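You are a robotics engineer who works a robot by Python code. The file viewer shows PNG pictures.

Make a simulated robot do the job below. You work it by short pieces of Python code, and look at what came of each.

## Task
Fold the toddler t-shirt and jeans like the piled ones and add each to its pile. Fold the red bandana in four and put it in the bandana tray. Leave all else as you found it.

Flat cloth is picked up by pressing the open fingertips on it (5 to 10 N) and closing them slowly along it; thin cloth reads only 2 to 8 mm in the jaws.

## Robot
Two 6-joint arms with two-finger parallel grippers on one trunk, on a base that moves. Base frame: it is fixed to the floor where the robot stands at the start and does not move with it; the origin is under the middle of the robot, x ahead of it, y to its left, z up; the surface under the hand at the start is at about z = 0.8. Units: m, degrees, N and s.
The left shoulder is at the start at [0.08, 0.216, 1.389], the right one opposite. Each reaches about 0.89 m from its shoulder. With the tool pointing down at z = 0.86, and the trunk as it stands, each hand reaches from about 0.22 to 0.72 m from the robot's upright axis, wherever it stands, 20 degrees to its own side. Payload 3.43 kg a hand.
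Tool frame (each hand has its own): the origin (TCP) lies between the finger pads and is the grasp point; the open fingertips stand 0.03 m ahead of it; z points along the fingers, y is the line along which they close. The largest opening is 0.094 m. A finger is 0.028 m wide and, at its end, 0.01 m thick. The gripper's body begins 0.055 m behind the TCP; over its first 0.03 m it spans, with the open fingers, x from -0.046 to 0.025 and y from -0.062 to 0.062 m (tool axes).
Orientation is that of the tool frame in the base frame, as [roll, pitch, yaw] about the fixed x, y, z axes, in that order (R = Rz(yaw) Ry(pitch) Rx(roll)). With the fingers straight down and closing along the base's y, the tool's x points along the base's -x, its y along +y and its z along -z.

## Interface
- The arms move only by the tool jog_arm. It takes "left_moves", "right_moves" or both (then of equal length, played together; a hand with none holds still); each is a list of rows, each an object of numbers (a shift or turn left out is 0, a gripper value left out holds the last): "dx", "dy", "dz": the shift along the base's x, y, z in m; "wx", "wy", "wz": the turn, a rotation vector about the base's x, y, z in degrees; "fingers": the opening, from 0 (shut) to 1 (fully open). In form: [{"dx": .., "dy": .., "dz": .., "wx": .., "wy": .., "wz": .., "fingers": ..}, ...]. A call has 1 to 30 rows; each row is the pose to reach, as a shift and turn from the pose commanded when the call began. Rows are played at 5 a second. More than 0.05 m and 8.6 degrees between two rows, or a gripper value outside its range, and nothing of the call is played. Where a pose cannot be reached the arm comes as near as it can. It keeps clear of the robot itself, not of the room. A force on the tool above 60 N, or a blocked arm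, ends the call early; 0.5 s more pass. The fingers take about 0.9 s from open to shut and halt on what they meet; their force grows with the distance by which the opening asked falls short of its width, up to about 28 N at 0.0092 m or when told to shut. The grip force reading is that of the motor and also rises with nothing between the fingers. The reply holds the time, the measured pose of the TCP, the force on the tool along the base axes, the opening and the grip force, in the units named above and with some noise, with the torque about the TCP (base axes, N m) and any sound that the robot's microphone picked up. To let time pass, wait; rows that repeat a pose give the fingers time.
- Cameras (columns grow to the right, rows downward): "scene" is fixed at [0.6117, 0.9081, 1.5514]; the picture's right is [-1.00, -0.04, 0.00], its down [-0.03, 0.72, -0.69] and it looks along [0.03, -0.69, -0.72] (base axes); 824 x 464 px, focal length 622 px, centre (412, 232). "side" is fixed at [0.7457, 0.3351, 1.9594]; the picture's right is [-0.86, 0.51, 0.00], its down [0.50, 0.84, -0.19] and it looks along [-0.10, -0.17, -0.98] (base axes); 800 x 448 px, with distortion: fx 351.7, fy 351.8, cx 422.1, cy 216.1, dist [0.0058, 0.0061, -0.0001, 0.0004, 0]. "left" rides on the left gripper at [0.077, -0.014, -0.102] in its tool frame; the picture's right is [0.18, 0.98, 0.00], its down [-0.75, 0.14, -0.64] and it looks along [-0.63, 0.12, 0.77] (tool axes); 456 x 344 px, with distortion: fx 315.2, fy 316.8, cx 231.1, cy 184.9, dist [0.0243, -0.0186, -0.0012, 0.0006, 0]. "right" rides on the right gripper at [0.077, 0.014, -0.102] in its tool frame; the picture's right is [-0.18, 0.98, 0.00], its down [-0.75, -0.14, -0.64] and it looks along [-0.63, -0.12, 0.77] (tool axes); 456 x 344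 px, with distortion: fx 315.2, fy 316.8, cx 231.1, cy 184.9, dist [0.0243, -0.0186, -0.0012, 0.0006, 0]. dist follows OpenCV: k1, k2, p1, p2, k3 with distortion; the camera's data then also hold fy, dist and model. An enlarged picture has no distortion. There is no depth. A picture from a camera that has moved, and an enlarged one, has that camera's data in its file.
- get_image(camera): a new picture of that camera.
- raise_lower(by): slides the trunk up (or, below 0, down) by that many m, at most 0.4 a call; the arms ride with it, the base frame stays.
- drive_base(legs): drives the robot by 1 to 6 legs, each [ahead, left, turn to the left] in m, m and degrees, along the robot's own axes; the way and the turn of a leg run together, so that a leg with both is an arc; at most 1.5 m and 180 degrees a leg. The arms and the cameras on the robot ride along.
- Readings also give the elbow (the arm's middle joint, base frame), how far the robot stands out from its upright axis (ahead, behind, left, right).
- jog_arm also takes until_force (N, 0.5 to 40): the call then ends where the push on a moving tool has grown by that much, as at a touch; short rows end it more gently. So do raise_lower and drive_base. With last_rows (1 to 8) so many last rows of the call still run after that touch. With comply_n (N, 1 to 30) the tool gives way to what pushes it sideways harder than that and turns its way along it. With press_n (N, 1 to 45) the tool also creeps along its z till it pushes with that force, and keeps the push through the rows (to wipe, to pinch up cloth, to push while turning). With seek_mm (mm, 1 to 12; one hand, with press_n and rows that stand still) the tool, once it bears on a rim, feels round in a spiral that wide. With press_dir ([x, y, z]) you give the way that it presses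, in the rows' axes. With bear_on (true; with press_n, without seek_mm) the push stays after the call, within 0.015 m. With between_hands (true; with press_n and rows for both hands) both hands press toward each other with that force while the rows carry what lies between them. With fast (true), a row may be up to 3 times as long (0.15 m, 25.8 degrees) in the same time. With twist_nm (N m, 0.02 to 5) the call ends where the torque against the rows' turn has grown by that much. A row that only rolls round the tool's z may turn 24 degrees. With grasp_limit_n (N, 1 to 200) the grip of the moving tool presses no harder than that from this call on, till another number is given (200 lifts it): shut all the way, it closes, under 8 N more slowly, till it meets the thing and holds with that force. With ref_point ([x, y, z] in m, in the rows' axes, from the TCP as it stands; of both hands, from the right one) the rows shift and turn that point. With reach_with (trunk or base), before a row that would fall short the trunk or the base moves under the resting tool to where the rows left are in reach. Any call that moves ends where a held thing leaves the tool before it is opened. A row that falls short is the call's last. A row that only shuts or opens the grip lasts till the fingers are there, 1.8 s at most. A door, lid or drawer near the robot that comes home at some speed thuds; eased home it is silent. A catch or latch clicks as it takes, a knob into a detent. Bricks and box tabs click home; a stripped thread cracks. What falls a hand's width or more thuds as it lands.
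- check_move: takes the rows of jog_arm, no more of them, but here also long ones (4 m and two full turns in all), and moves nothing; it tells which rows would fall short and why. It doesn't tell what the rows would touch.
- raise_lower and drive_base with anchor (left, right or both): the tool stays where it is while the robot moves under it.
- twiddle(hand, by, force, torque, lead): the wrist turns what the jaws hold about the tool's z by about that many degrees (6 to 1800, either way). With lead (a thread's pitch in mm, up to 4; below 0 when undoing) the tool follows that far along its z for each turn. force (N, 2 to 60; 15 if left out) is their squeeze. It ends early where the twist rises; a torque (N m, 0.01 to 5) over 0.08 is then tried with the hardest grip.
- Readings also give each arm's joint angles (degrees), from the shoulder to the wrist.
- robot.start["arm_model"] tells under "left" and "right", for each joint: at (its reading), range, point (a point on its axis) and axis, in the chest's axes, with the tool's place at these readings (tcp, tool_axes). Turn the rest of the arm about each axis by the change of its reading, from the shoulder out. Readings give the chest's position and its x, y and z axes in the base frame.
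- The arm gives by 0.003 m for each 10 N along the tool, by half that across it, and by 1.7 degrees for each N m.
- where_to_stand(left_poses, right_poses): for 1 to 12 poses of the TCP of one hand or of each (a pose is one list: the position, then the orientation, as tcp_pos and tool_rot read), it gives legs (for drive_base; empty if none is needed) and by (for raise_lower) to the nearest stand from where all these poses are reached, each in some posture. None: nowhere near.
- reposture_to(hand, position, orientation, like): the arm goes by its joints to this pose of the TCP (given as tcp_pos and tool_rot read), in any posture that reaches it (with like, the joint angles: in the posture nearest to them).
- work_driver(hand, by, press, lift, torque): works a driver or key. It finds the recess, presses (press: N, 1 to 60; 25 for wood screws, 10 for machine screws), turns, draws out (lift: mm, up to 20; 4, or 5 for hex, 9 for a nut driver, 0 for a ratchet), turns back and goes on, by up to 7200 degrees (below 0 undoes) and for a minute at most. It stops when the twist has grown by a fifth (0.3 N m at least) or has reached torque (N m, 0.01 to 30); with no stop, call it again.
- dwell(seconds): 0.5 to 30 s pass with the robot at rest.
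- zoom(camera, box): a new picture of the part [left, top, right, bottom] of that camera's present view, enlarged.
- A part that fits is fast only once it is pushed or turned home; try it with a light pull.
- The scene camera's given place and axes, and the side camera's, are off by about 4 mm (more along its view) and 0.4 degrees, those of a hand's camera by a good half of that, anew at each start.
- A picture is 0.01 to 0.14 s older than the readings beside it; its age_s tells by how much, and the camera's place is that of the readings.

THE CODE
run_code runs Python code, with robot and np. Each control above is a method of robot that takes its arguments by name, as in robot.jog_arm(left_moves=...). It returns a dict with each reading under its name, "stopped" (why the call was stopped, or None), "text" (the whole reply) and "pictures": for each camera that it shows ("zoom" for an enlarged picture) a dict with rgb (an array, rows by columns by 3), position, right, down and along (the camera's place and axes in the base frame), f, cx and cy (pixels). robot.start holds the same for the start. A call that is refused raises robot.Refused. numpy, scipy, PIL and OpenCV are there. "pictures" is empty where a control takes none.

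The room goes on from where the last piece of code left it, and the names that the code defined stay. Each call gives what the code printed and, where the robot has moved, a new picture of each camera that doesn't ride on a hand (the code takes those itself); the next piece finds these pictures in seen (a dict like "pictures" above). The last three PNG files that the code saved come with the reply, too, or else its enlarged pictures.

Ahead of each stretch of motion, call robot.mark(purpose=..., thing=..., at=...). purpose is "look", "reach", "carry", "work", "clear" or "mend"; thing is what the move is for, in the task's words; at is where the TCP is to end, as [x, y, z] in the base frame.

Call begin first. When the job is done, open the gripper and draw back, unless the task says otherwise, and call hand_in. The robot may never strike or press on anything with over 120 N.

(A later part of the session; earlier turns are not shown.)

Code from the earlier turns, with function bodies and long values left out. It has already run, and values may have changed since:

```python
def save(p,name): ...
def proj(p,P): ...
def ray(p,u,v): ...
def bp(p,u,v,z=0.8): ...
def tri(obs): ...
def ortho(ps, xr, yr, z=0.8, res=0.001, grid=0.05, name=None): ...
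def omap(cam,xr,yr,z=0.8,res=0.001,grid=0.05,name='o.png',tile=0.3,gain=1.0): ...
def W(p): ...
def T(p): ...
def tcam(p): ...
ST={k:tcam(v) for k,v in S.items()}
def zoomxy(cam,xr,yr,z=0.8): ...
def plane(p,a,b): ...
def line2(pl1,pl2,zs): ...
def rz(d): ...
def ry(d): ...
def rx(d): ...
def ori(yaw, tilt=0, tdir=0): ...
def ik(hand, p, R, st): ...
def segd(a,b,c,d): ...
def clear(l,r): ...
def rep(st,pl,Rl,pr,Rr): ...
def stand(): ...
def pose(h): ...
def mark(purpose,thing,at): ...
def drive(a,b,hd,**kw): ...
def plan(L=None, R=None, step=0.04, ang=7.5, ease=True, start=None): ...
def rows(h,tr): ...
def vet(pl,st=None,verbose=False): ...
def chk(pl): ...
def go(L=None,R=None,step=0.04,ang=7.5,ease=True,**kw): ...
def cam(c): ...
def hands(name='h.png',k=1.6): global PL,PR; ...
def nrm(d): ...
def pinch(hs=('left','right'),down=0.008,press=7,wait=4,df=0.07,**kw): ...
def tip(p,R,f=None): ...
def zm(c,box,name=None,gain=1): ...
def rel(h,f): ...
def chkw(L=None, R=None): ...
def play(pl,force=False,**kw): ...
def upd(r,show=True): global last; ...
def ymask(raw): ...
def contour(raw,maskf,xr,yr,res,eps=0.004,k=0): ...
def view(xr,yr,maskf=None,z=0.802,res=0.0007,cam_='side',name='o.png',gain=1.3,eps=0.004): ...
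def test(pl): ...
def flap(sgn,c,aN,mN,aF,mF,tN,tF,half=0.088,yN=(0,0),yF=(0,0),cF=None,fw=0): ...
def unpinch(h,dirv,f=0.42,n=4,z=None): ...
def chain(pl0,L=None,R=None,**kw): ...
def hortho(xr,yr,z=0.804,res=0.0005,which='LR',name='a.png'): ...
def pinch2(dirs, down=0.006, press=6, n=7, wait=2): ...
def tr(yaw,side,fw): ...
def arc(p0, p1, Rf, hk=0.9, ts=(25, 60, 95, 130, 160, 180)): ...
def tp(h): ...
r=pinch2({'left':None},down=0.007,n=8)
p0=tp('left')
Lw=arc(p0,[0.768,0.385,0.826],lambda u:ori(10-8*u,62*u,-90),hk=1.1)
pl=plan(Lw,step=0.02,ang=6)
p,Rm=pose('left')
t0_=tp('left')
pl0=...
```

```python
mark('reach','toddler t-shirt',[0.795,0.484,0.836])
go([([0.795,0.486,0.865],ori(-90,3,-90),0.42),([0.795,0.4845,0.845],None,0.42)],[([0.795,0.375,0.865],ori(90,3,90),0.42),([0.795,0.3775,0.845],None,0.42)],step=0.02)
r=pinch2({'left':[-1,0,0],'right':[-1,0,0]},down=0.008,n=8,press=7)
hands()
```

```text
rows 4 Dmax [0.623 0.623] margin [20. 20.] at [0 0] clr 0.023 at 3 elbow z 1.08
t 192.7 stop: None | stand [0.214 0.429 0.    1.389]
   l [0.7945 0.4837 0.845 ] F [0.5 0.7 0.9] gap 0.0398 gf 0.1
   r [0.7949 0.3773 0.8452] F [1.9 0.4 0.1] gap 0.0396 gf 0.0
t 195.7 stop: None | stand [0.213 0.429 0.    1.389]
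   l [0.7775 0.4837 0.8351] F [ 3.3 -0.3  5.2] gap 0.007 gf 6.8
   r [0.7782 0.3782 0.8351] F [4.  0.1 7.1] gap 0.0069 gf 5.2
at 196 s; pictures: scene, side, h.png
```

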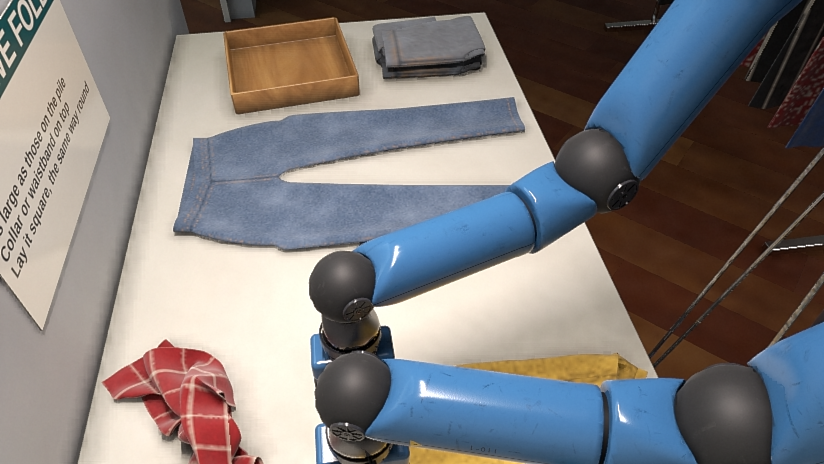

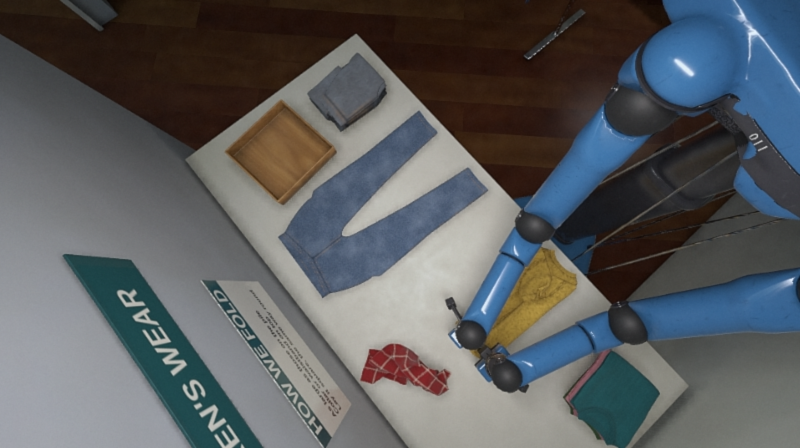

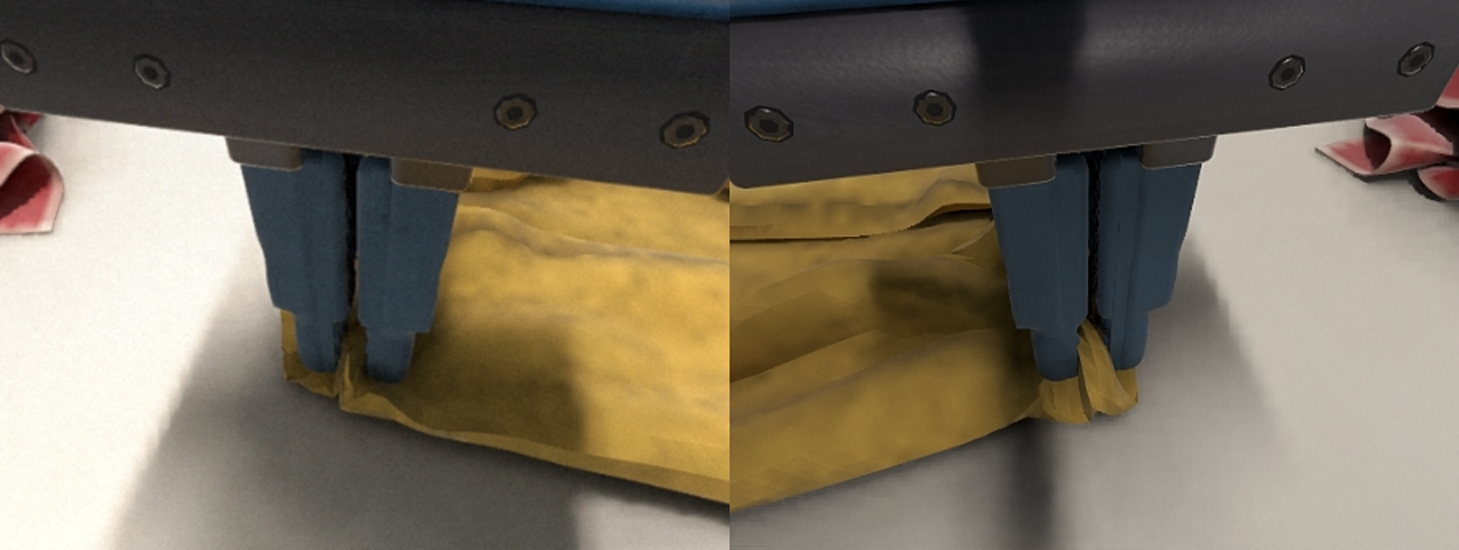

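```python
def two(a,c,z_,tilt,hw,spl=3,f=None,yaw=0):
    # both hands side by side, closing along the depth, leaning forward by tilt
    Y=rz(yaw);o=np.array([a,c,z_])
    return (tip(o+Y@[0,hw,0],Y@ry(-tilt)@ori(-90,spl,-90),f),tip(o-Y@[0,hw,0],Y@ry(-tilt)@ori(90,spl,90),f))
def go2(ws,**kw): return go([w[0] for w in ws],[w[1] for w in ws],**kw)
hw=0.053
ws=[two(0.772,0.431,0.84,6,hw),two(0.745,0.432,0.895,20,hw,4),two(0.69,0.434,0.938,34,hw,5)]
mark('work','toddler t-shirt',ws[-1][0][0])
go2(ws,step=0.025)
s=stand();drive(s[0]-0.145,s[1]+0.005,0)
_=view((0.3,0.9),(0.2,0.65),name='a.png')
ws=[two(0.505,0.441,0.905,52,hw,6),two(0.47,0.442,0.862,66,hw,6),two(0.459,0.443,0.836,72,hw,6)]
mark('work','toddler t-shirt',ws[-1][0][0])
go2(ws,step=0.022)
hands()
_=view((0.3,0.9),(0.2,0.65))
```

```text
rows 8 Dmax [0.6   0.602] margin [22. 23.] at [2 2] clr 0.024 at 0 elbow z 1.02
t 197.8 stop: None | stand [0.214 0.429 0.    1.389]
   l [0.672  0.4899 0.9598] F [-0.7  0.6 -0.9] gap 0.0057 gf 3.1
   r [0.6724 0.3783 0.9605] F [ 2.2 -0.5 -0.5] gap 0.006 gf 2.4
t 199.8 stop: None | stand [ 0.067  0.435 -0.2    1.389]
   l [0.5254 0.4963 0.9599] F [ 0.7 -0.7 -0.3] gap 0.0057 gf 3.3
   r [0.5258 0.3847 0.96  ] F [-0.  -0.2 -0.3] gap 0.006 gf 2.8
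rows 8 Dmax [0.506 0.511] margin [24. 25.] at [0 0] clr 0.035 at 0 elbow z 1.03
t 202.8 stop: None | stand [ 0.069  0.435 -0.2    1.389]
   l [0.4315 0.4987 0.8451] F [-1.4  1.5 -0.8] gap 0.0056 gf 3.3
   r [0.4306 0.3858 0.8455] F [ 4.7 -1.7  0. ] gap 0.0041 gf 27.8
at 203 s; pictures: scene, side, a.png, h.png, o.png
```

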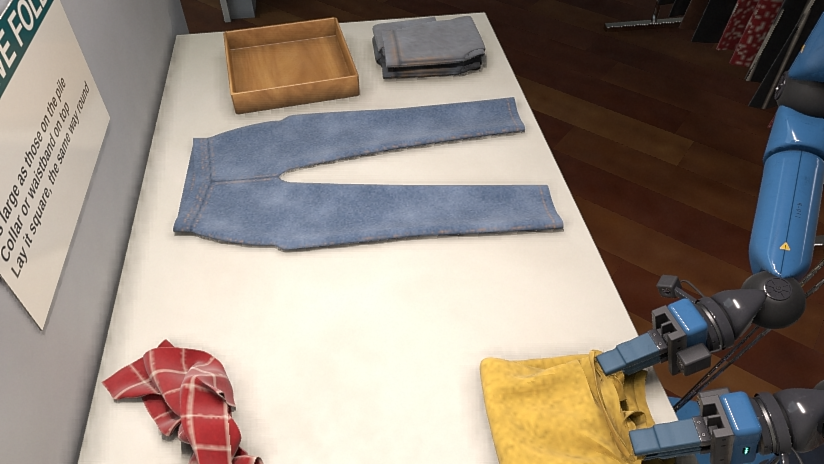

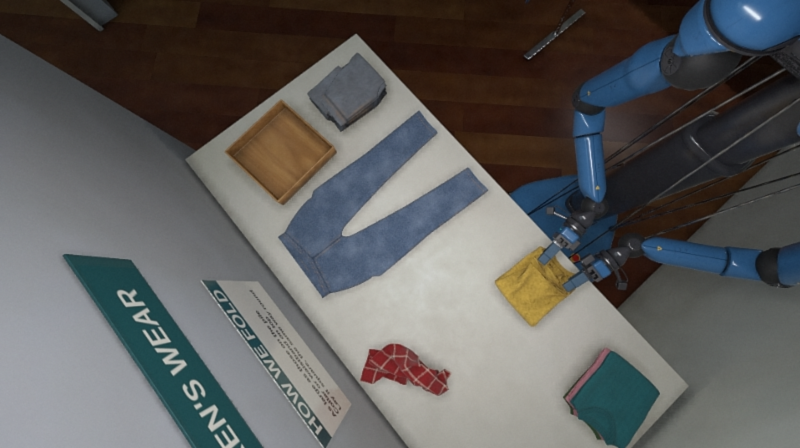

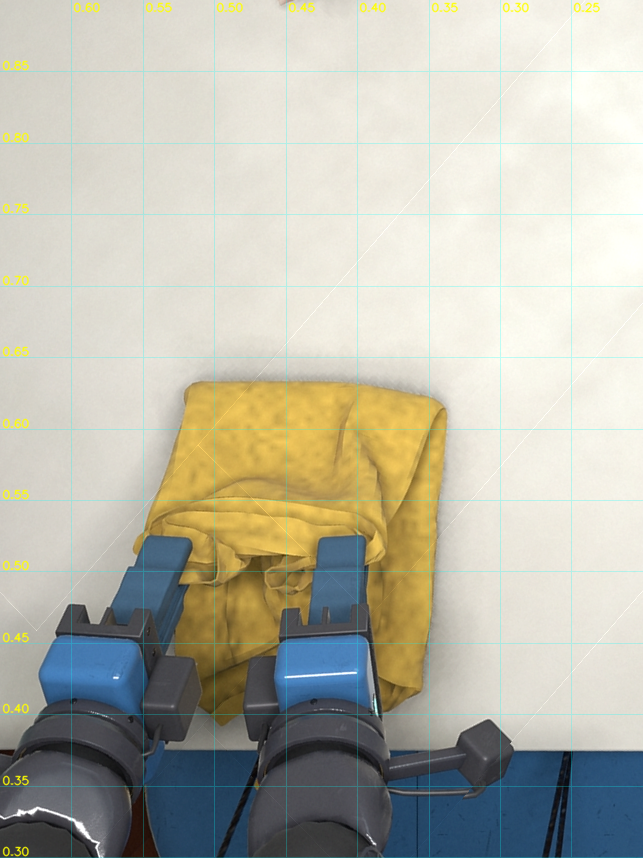

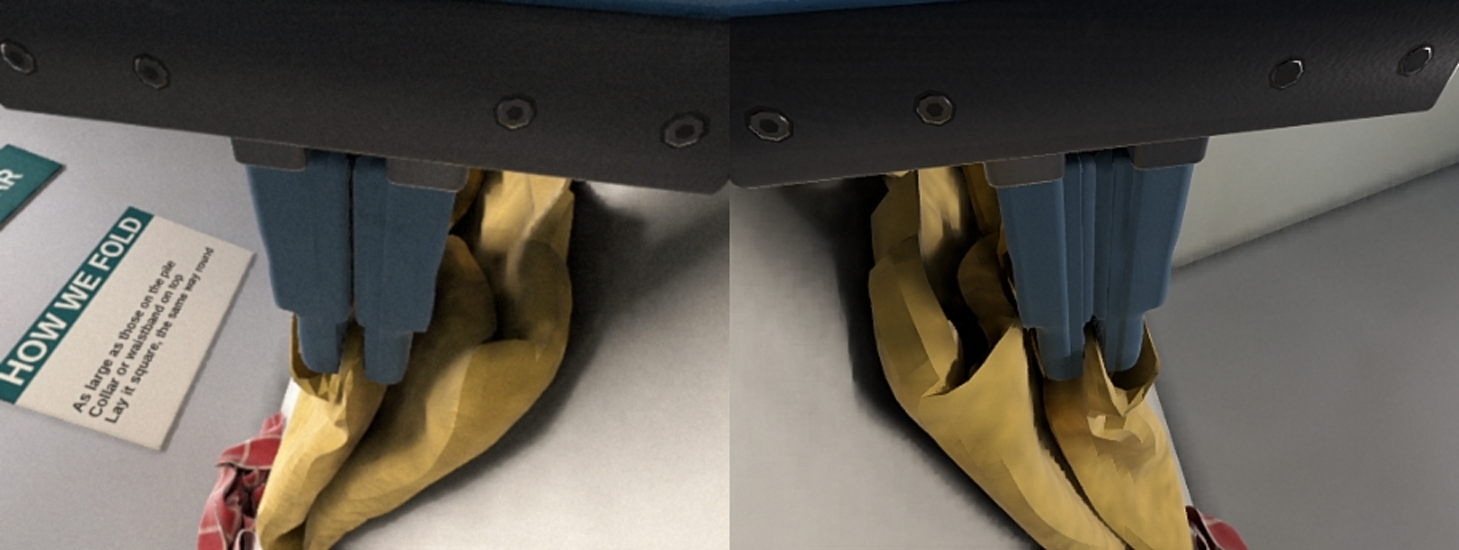

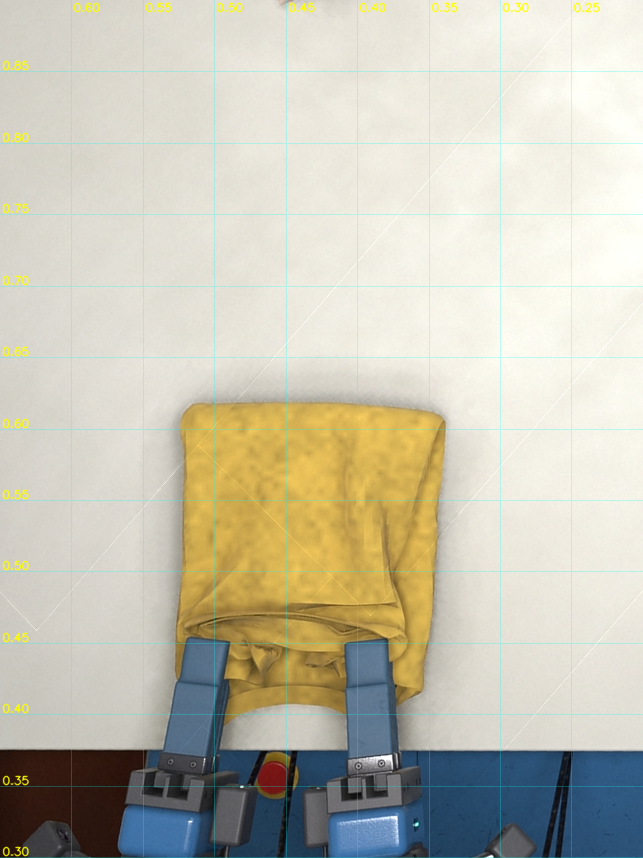

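```python
ws=[two(0.449,0.443,0.834,73,hw,6,0),two(0.448,0.443,0.838,73,hw,6,0.15),two(0.445,0.443,0.842,73,hw,6,0.25),two(0.41,0.443,0.842,70,hw,6,0.25),two(0.41,0.443,0.875,58,hw+0.01,6,0.3),two(0.50,0.436,0.895,28,hw+0.025,5,0.4),two(0.585,0.43,0.875,4,hw+0.018,3,0.48)]
mark('clear','toddler t-shirt',ws[-1][0][0])
go2(ws,step=[0.008,0.003,0.004,0.014,0.025,0.04,0.04])
hands()
_=view((0.3,0.75),(0.2,0.65),ymask)
za=zm('scene',[440,320,720,464],'a.png')
```

```text
rows 17 Dmax [0.522 0.521] margin [12. 12.] at [16 16] clr 0.039 at 3 elbow z 1.02
left hand would fall short: row 6, 7, 8, 9 (row 6: the arm would meet the robot's body; short by 0.013 m and 1.0 degrees; another posture of the arm reaches the last pose; with reach_with the robot looks for a place from which the rows are in reach)
right hand would fall short: row 4, 5, 6, 7, 8, 9 (row 4: the arm would meet the robot's body; short by 0.005 m and 0.0 degrees; another posture of the arm reaches the last pose; with reach_with the robot looks for a place from which the rows are in reach)
Traceback (most recent call last):
  File "code60", line 4, in <module>
    go2(ws,step=[0.008,0.003,0.004,0.014,0.025,0.04,0.04])
    ~~~^^^^^^^^^^^^^^^^^^^^^^^^^^^^^^^^^^^^^^^^^^^^^^^^^^^
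  File "code59", line 6, in go2
    def go2(ws,**kw): return go([w[0] for w in ws],[w[1] for w in ws],**kw)
                             ~~^^^^^^^^^^^^^^^^^^^^^^^^^^^^^^^^^^^^^^^^^^^^
  File "code8", line 83, in go
    def go(L=None,R=None,step=0.04,ang=7.5,ease=True,**kw): return play(plan(L,R,step,ang,ease),**kw)
                                                                   ~~~~^^^^^^^^^^^^^^^^^^^^^^^^^^^^^^
  File "code20", line 10, in play
    if not force: raise RuntimeError('short')
                  ^^^^^^^^^^^^^^^^^^^^^^^^^^^
RuntimeError: short
at 203 s; pictures: scene, side
```

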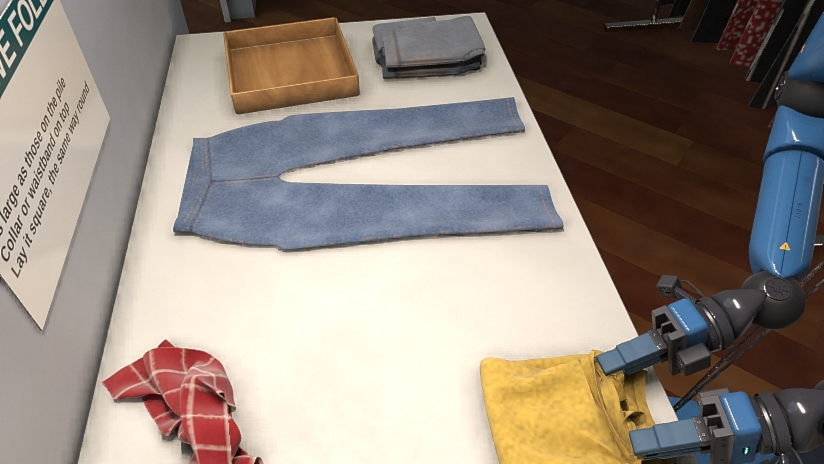

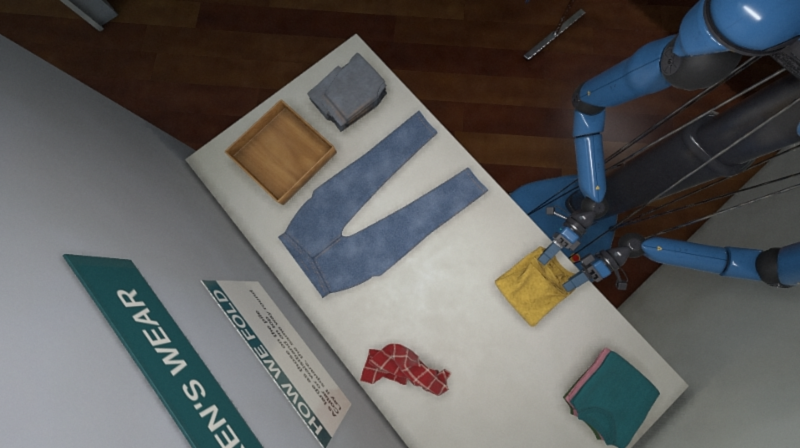

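```python
ws=[two(0.451,0.443,0.834,70,hw,6,0),two(0.451,0.443,0.838,69,hw,6,0.15),two(0.451,0.443,0.842,68,hw,6,0.25)]
mark('clear','toddler t-shirt',[0.38,0.5,0.85])
go2(ws,step=[0.008,0.003,0.004])
s=stand();drive(s[0]-0.045,s[1],0)
ws=[two(0.415,0.443,0.878,56,hw+0.008,6,0.3),two(0.50,0.436,0.89,28,hw+0.02,5,0.4),two(0.575,0.43,0.865,5,hw+0.016,3,0.48)]
mark('reach','toddler t-shirt',ws[-1][0][0])
go2(ws)
hands()
_=view((0.3,0.75),(0.2,0.65),ymask)
za=zm('scene',[440,320,720,464],'a.png')
```

```text
rows 5 Dmax [0.503 0.507] margin [38. 40.] at [4 4] clr 0.039 at 2 elbow z 1.05
t 204.4 stop: None | stand [ 0.069  0.435 -0.2    1.389]
   l [0.4231 0.4989 0.853 ] F [-0.9  1.  -0.5] gap 0.0232 gf 0.0
   r [0.4233 0.3865 0.8525] F [ 3.7 -2.1 -1.8] gap 0.023 gf 0.1
t 206.0 stop: None | stand [0.018 0.434 0.5   1.389]
   l [0.3743 0.4999 0.854 ] F [-1.5 -0.2  0.3] gap 0.0232 gf 0.1
   r [0.3752 0.3874 0.8538] F [ 3.2 -1.5 -0.5] gap 0.023 gf 0.1
rows 10 Dmax [0.56  0.554] margin [17. 17.] at [9 9] clr 0.044 at 0 elbow z 1.02
t 209.0 stop: None | stand [0.023 0.435 0.3   1.389]
   l [0.5759 0.5004 0.8928] F [0.4 0.8 0.2] gap 0.0442 gf 0.2
   r [0.5758 0.3595 0.8929] F [0.9 2.  0.3] gap 0.0449 gf 0.0
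[[0.605, 0.346], [0.613, 0.417], [0.611, 0.516], [0.605, 0.523], [0.6, 0.499], [0.593, 0.499], [0.574, 0.518], [0.562, 0.518], [0.555, 0.496], [0.523, 0.495], [0.507, 0.516], [0.489, 0.516], [0.471, 0.525], [0.424, 0.525], [0.406, 0.516], [0.388, 0.494], [0.401, 0.469], [0.404, 0.426], [0.474, 0.453], [0.511, 0.437], [0.544, 0.437], [0.557, 0.43], [0.558, 0.414], [0.574, 0.414], [0.595, 0.405], [0.591, 0.392], [0.604, 0.381], [0.604, 0.357], [0.594, 0.35], [0.537, 0.346], [0.588, 0.341]]
at 209 s; pictures: scene, side, h.png, o.png, a.png
```

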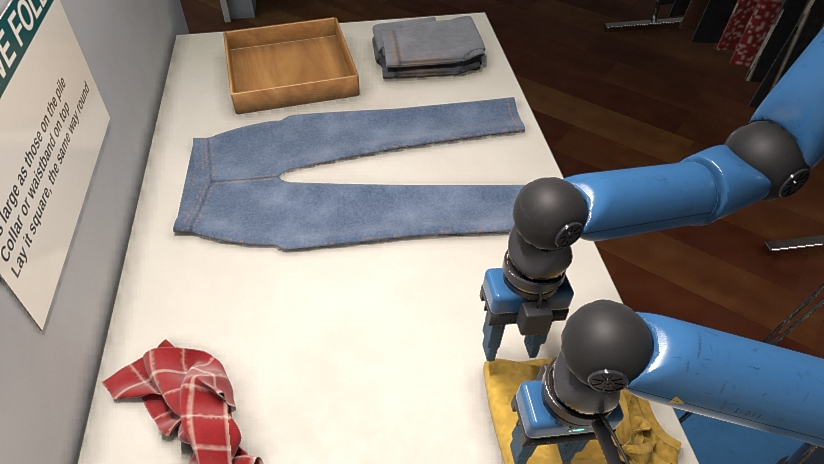

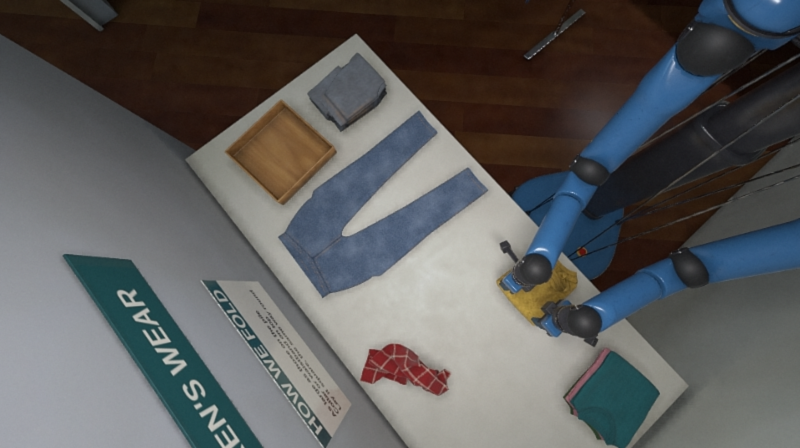

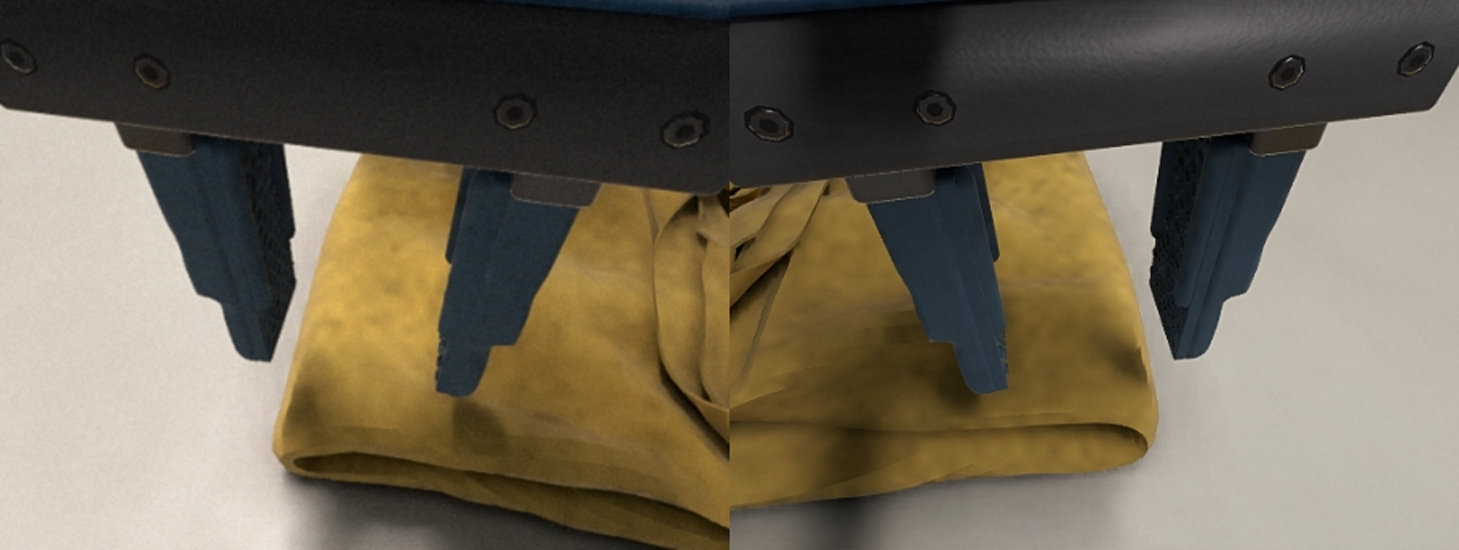

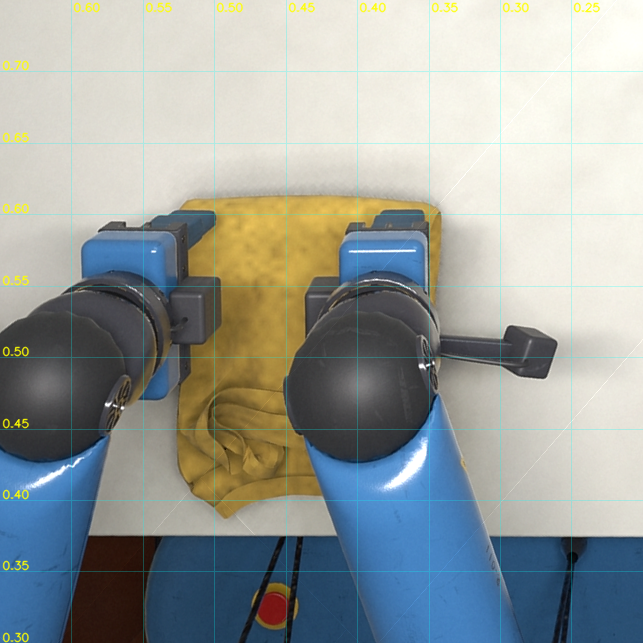

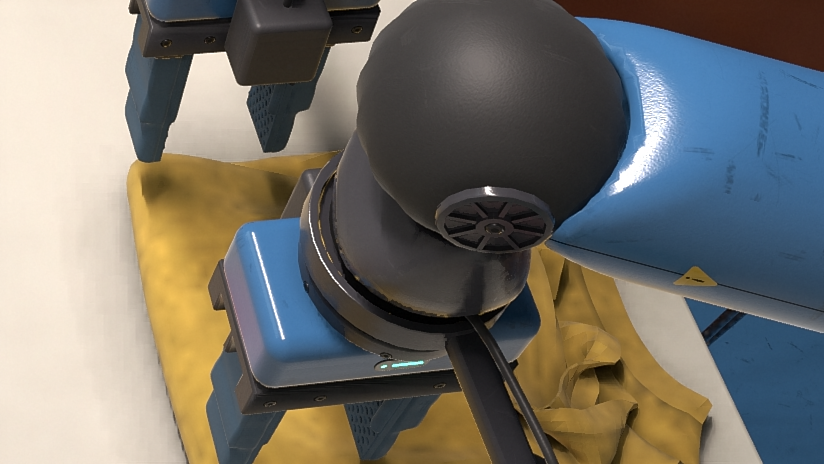

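```python
s=ST['side']
for uv in [(620,306),(700,231),(795,140)]: print(bp(s,*uv,0).round(3))
print('table corner',bp(s,688,387,0.8).round(3))
z=zm('side',[560,230,800,448],'a.png',1.8)
hortho([(0.46,0.66),(0.46,0.66)],[(0.30,0.56),(0.30,0.56)],res=0.00035,z=0.815,name='b.png')
```

```text
[0.059 0.976 0.   ]
[-0.578  0.988  0.   ]
[-1.401  0.991  0.   ]
table corner [0.381 0.953 0.8  ]
at 209 s; pictures: a.png, b.png
```

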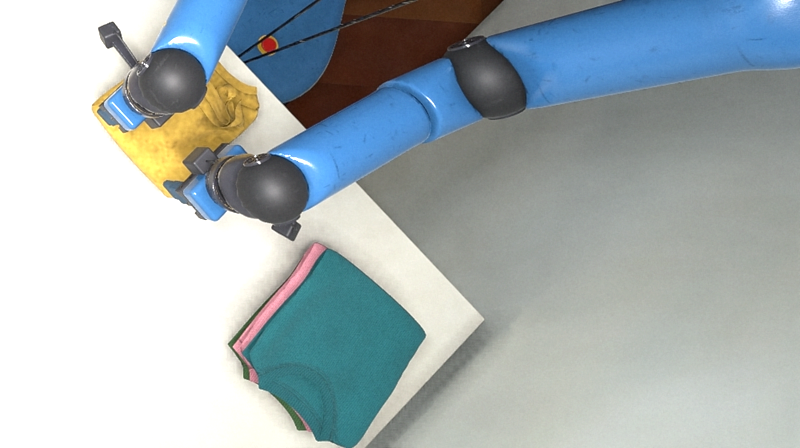

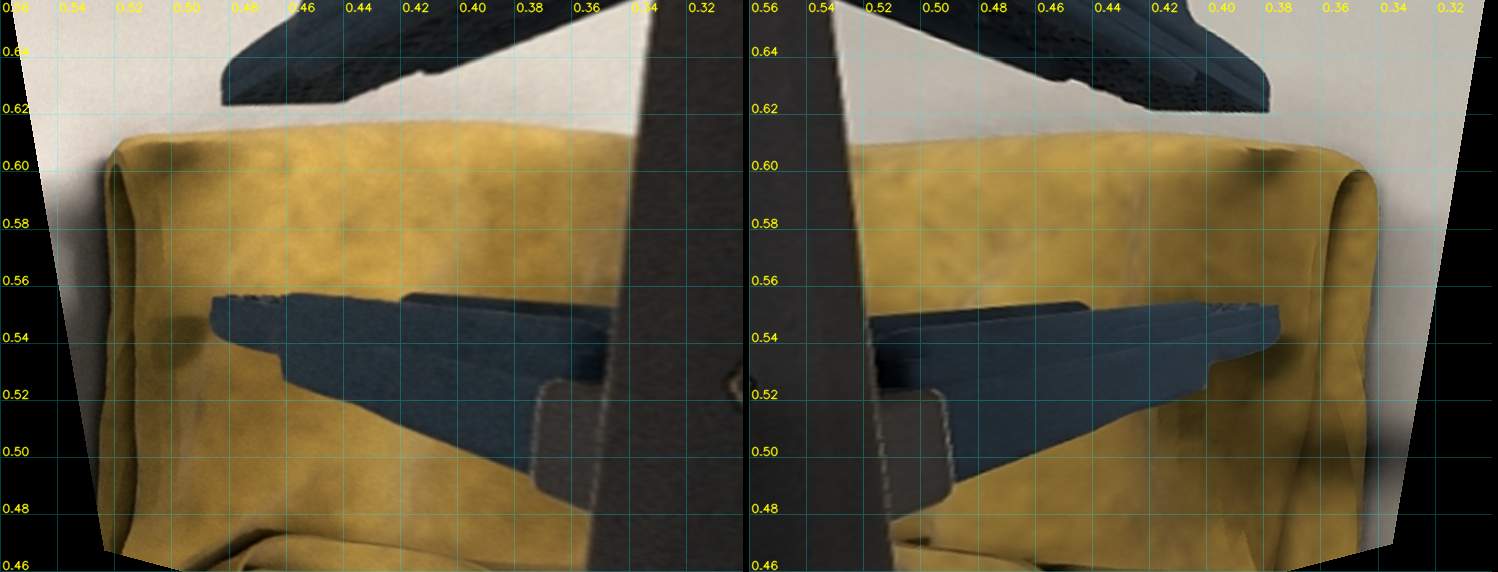

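```python
RLg=ry(12)@ori(-90,0,-90);RRg=ry(12)@ori(90,6,90)
Lw=[tip([0.603,0.472,0.845],RLg,0.46),tip([0.599,0.469,0.817],RLg,0.46)]
Rw=[tip([0.599,0.368,0.845],RRg,0.46),tip([0.595,0.369,0.817],RRg,0.46)]
mark('reach','toddler t-shirt',Lw[-1][0])
go(Lw,Rw,step=0.015)
hands('a.png')
r=pinch2({'left':[-1,0,0],'right':[-1,0,0]},down=0.007,n=8,press=7)
hands()
za=zm('scene',[440,320,720,464],'b.png')
```

```text
rows 7 Dmax [0.669 0.651] margin [16. 15.] at [1 2] clr 0.020 at 6 elbow z 1.07
t 211.3 stop: None | stand [0.023 0.435 0.3   1.389]
   l [0.6048 0.469  0.8472] F [-0.1 -0.1  1.5] gap 0.0442 gf 0.0
   r [0.6001 0.3656 0.8465] F [ 0.8  1.4 -0.3] gap 0.0449 gf 0.1
t 214.3 stop: None | stand [0.022 0.434 0.3   1.389]
   l [0.5843 0.4683 0.8388] F [ 0.1 -0.7  5.7] gap 0.0076 gf 22.5
   r [0.5798 0.3667 0.837 ] F [2.8 1.1 6.2] gap 0.0085 gf 23.5
at 215 s; pictures: scene, side, a.png, h.png, b.png
```

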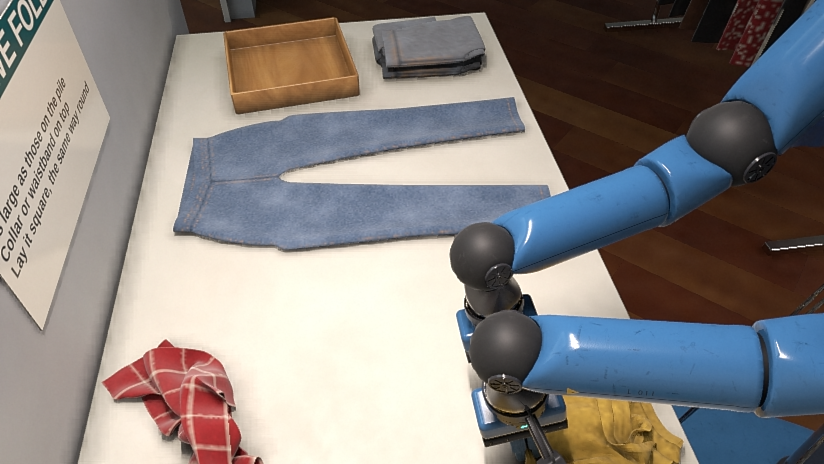

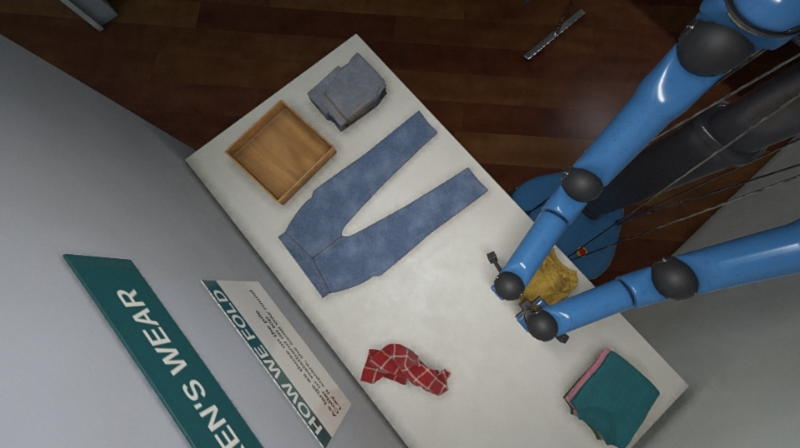

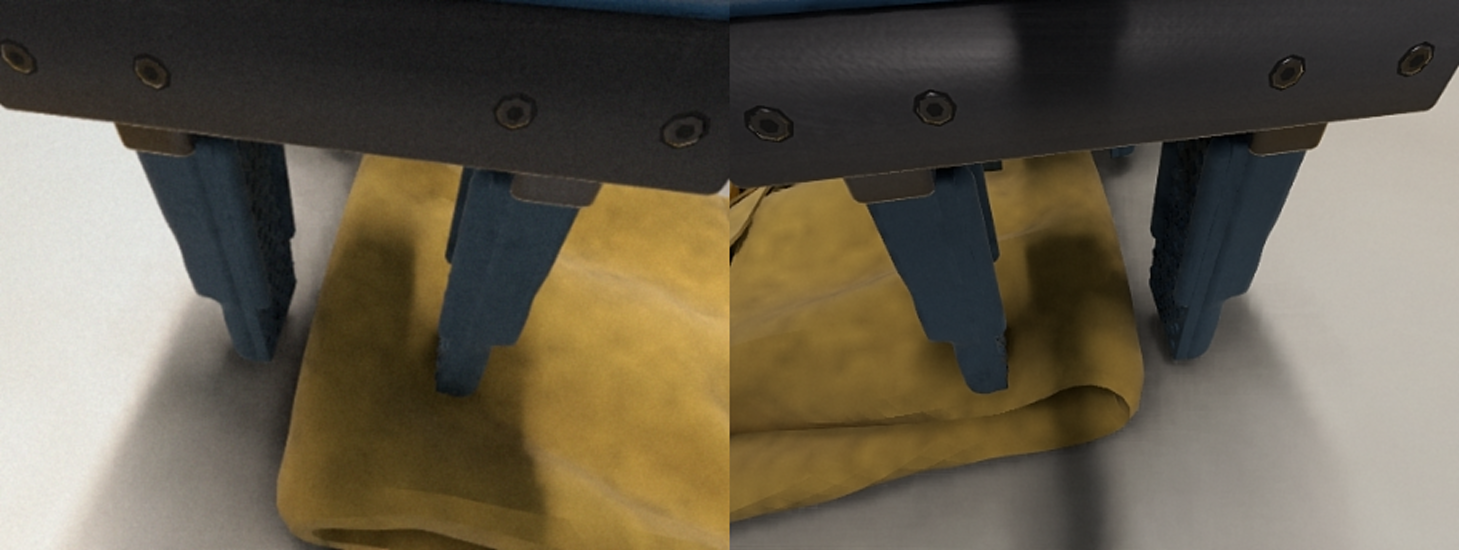

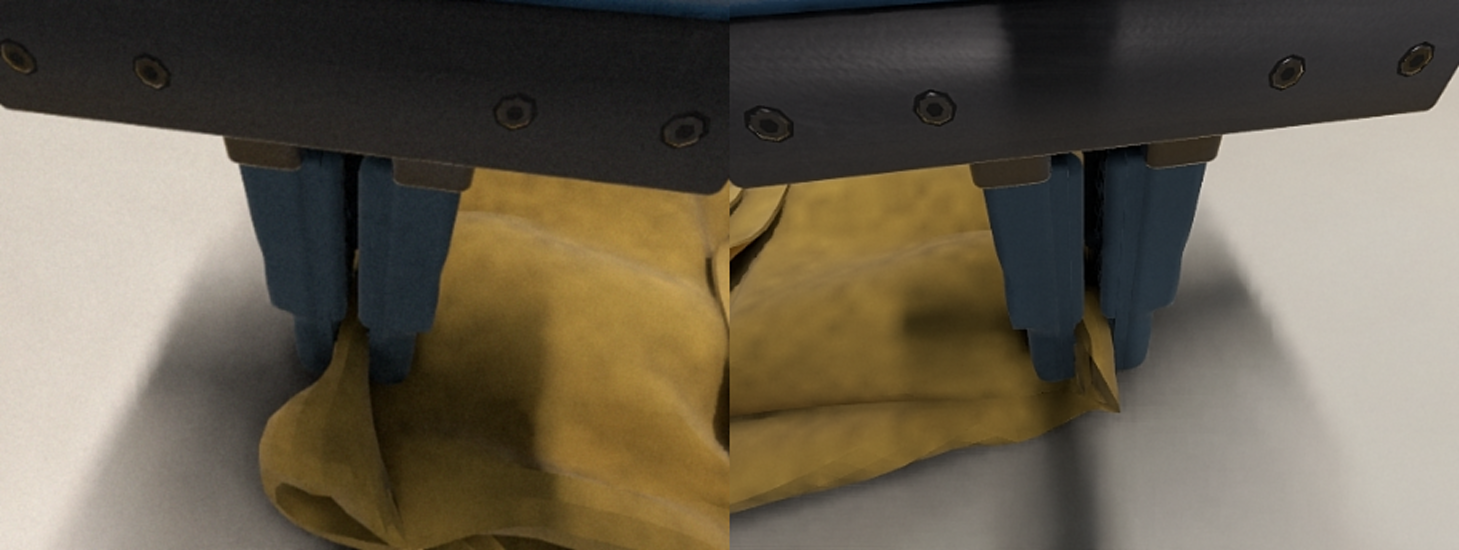

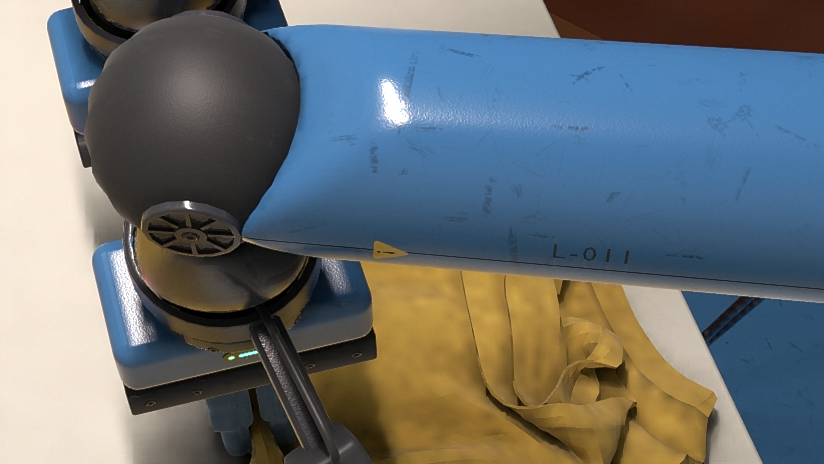

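```python
def pk(a,c,z_,tilt,yaw=0,f=None):
    Y=rz(yaw);o=np.array([a,c,z_])
    return (tip(o+Y@[0,0.035,0],Y@ry(-tilt)@ori(-90,0,-90),f),tip(o-Y@[0,0.063,0],Y@ry(-tilt)@ori(90,7,90),f))
ws=[pk(0.578,0.433,0.84,-8),pk(0.585,0.433,0.93,6),pk(0.605,0.437,1.03,20),pk(0.63,0.45,1.085,27)]
mark('carry','toddler t-shirt',ws[-1][0][0])
go2(ws,step=0.028)
hands()
za=zm('scene',[300,150,720,464],'a.png')
```

```text
rows 12 Dmax [0.645 0.629] margin [4. 5.] at [9 9] clr 0.019 at 0 elbow z 1.07
t 218.1 stop: None | stand [0.023 0.434 0.3   1.389]
   l [0.6164 0.4859 1.11  ] F [-0.7 -1.  -0.2] gap 0.0071 gf 23.1
   r [0.616  0.3829 1.1094] F [ 1.7 -0.5 -1.6] gap 0.0077 gf 21.2
at 219 s; pictures: scene, side, h.png, a.png
```

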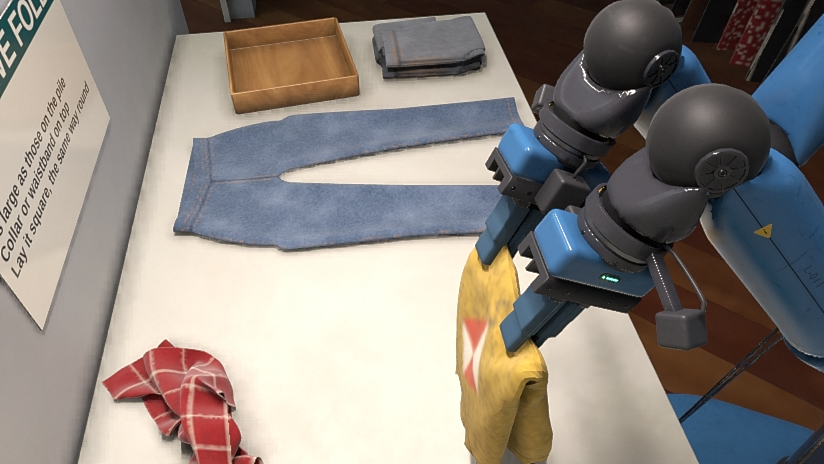

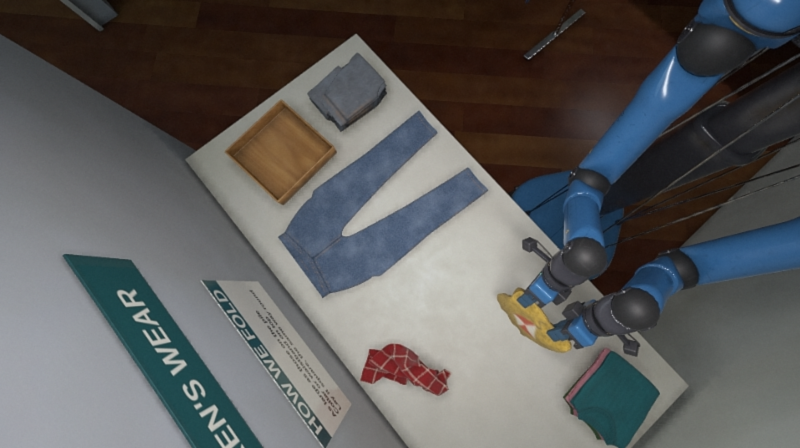

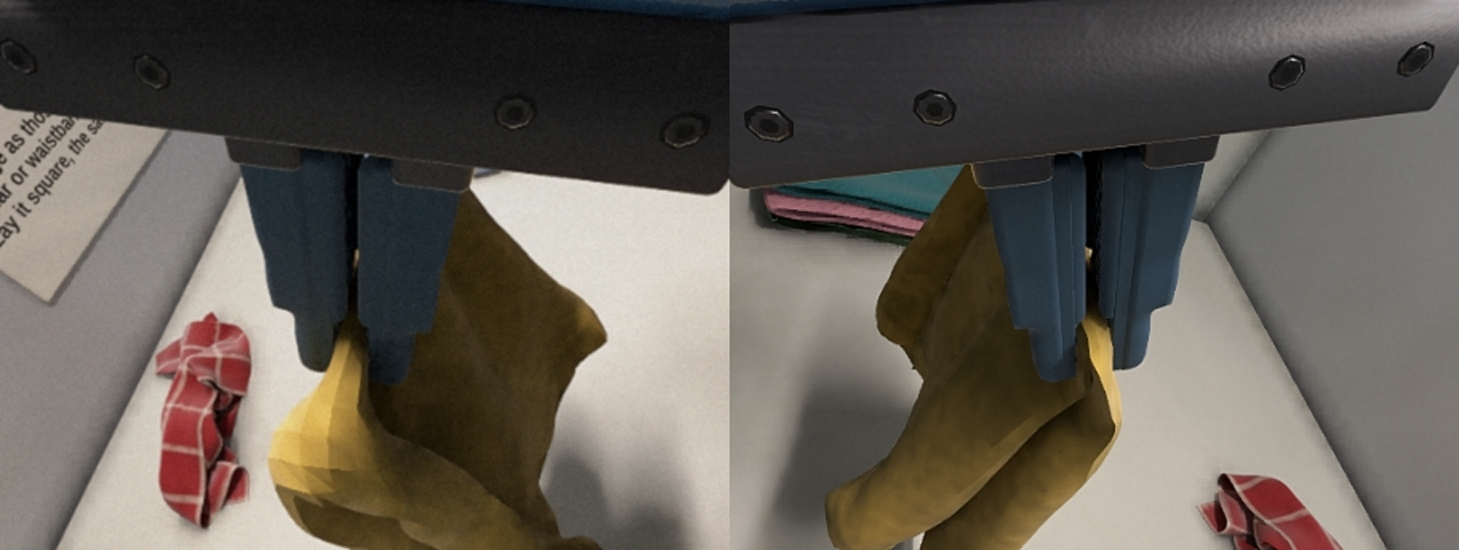

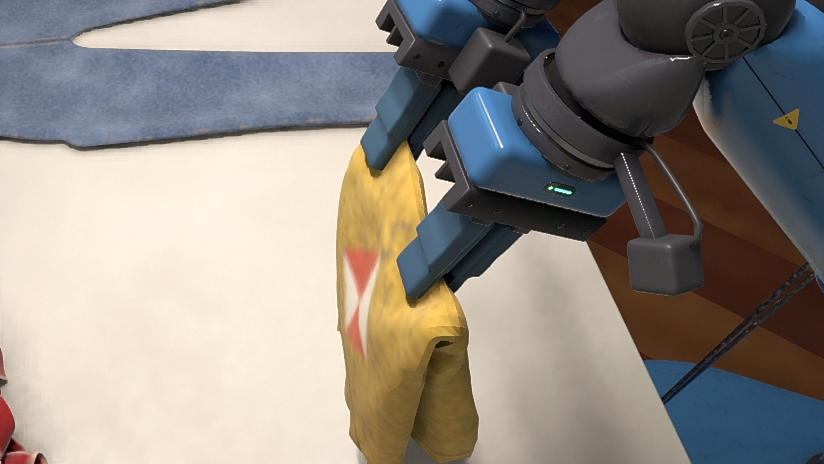

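```python
def pb_(a): return 0.793+(a-0.483)*np.tan(np.radians(7.5))
ws=[pk(0.655,0.70,1.085,36,3),pk(0.725,pb_(0.725)-0.004,1.075,42,5.5)]
full=ws+[pk(a,pb_(a),z_,t,5.5) for a,z_,t in [(0.715,1.015,46),(0.66,0.995,54),(0.60,0.955,64),(0.55,0.905,73),(0.508,0.868,79),(0.46,0.87,79)]]
for w in full: rep((-0.02,0.58,0,1.389),w[0][0],w[0][1],w[1][0],w[1][1])
mark('carry','toddler t-shirt',ws[-1][0][0])
drive(-0.02,0.58,0)
go2(ws,step=0.03)
hands()
za=zm('side',[520,300,720,448],'a.png',1.5)
```

```text
L [ -8.  28. 105.  -7. -97. -82.] D0.474 R [-27.  36.  90.  -7. -90. -71.] D0.533 clr 0.020 
L [  5.  32.  92.  -0. -82. -90.] D0.526 R [-34.  53.  53. -13. -65. -63.] D0.641 clr 0.020 
L [  6.  24.  91.   0. -70. -90.] D0.530 R [-35.  47.  52. -18. -55. -59.] D0.645 clr 0.020 
L [  5.  11. 103.  -0. -60. -90.] D0.483 R [-39.  32.  70. -25. -53. -54.] D0.601 clr 0.020 
L [  5.  -4. 107.  -1. -39. -89.] D0.466 R [-44.  20.  77. -42. -44. -39.] D0.580 clr 0.020 
L [  4. -14. 101.  -5. -14. -85.] D0.492 R [-50.  13.  71. -70. -38. -10.] D0.596 clr 0.020 
L [   4.  -19.   93. -157.   -5.   68.] D0.523 R [-54.  10.  64. -92. -41.  14.] D0.617 clr 0.020 
L [   2.  -26.   98. -156.   -7.   66.] D0.503 R [-60.   4.  71. -89. -46.  11.] D0.596 clr 0.020 
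t 220.9 stop: None | stand [-0.02   0.571  0.     1.389]
   l [0.5735 0.6185 1.1091] F [-0.1  0.3  0.6] gap 0.0071 gf 22.5
   r [0.5727 0.5155 1.108 ] F [ 2.2  1.  -0.2] gap 0.0077 gf 21.5
rows 11 Dmax [0.527 0.646] margin [5. 7.] at [0 0] clr 0.020 at 7 elbow z 1.08
t 224.5 stop: None | stand [-0.021  0.575  0.     1.389]
   l [0.701  0.8566 1.0975] F [-1.1 -1.2  0.4] gap 0.0071 gf 21.2
   r [0.7118 0.7555 1.0974] F [ 0.9 -0.5 -0.7] gap 0.0076 gf 21.3
at 225 s; pictures: scene, side, h.png, a.png
```

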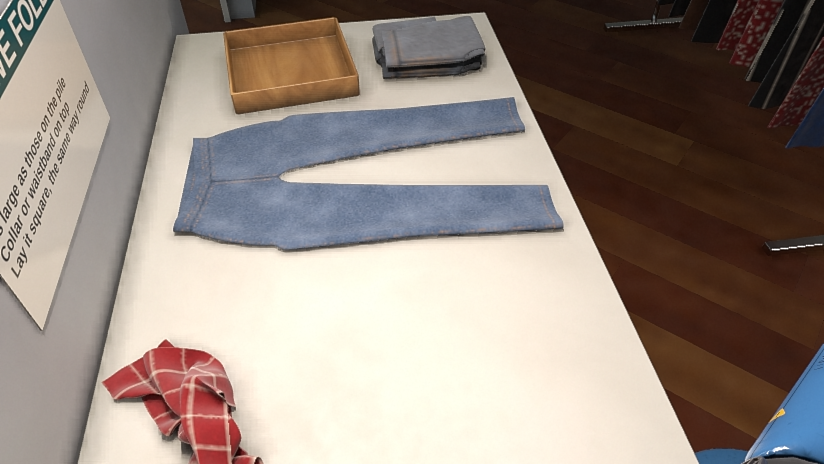

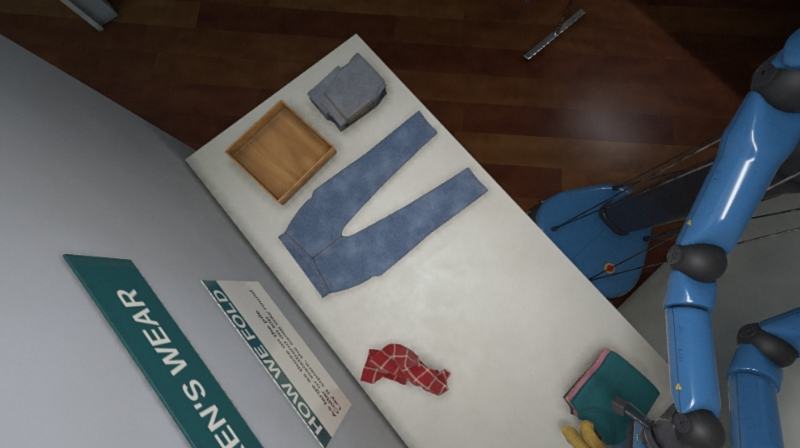

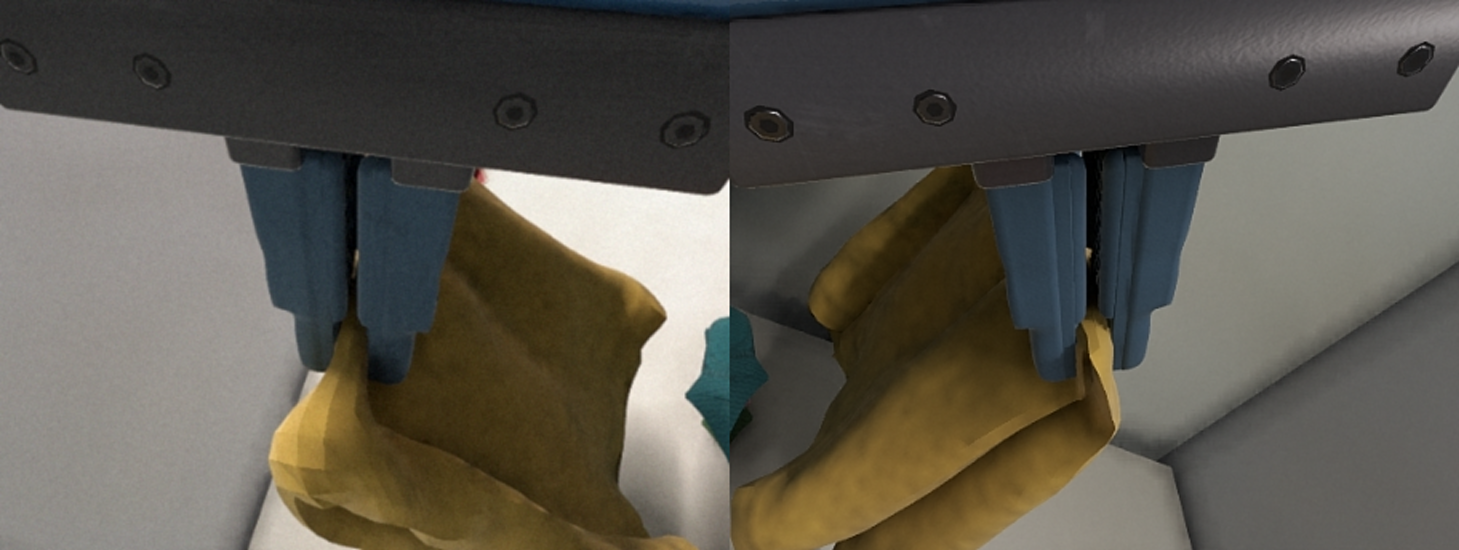

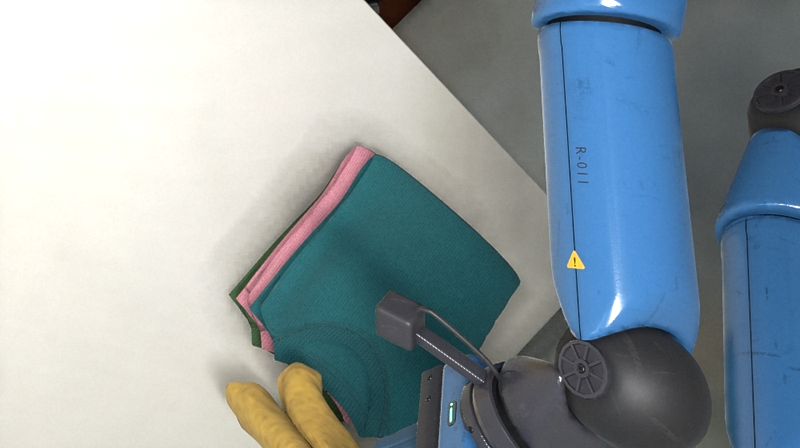

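```python
def hp(h,u,v,k=1.6):
    # pixel in the side-by-side hand picture -> pixel of that camera
    if h=='R': u=u-456*k
    return ((PL if h=='L' else PR),456-u/k,344-v/k)
print('hem right',tri([hp('L',662,318),(za,293,364)]))
print('hem right',tri([hp('R',735,505),(za,300,364)]))
for z_ in (0.86,0.88,0.9): print(bp(za,232,384,z_).round(3))
```

```text
hem right (array([0.69258016, 0.75552164, 0.90566662]), [np.float64(0.003755829376490772), np.float64(0.003755829376490779)])
hem right (array([0.68796367, 0.79089977, 0.85867274]), [np.float64(0.004431999271863279), np.float64(0.0044319992718632704)])
[0.748 0.755 0.86 ]
[0.748 0.745 0.88 ]
[0.749 0.735 0.9  ]
at 225 s; pictures: none, as the robot has not moved
```

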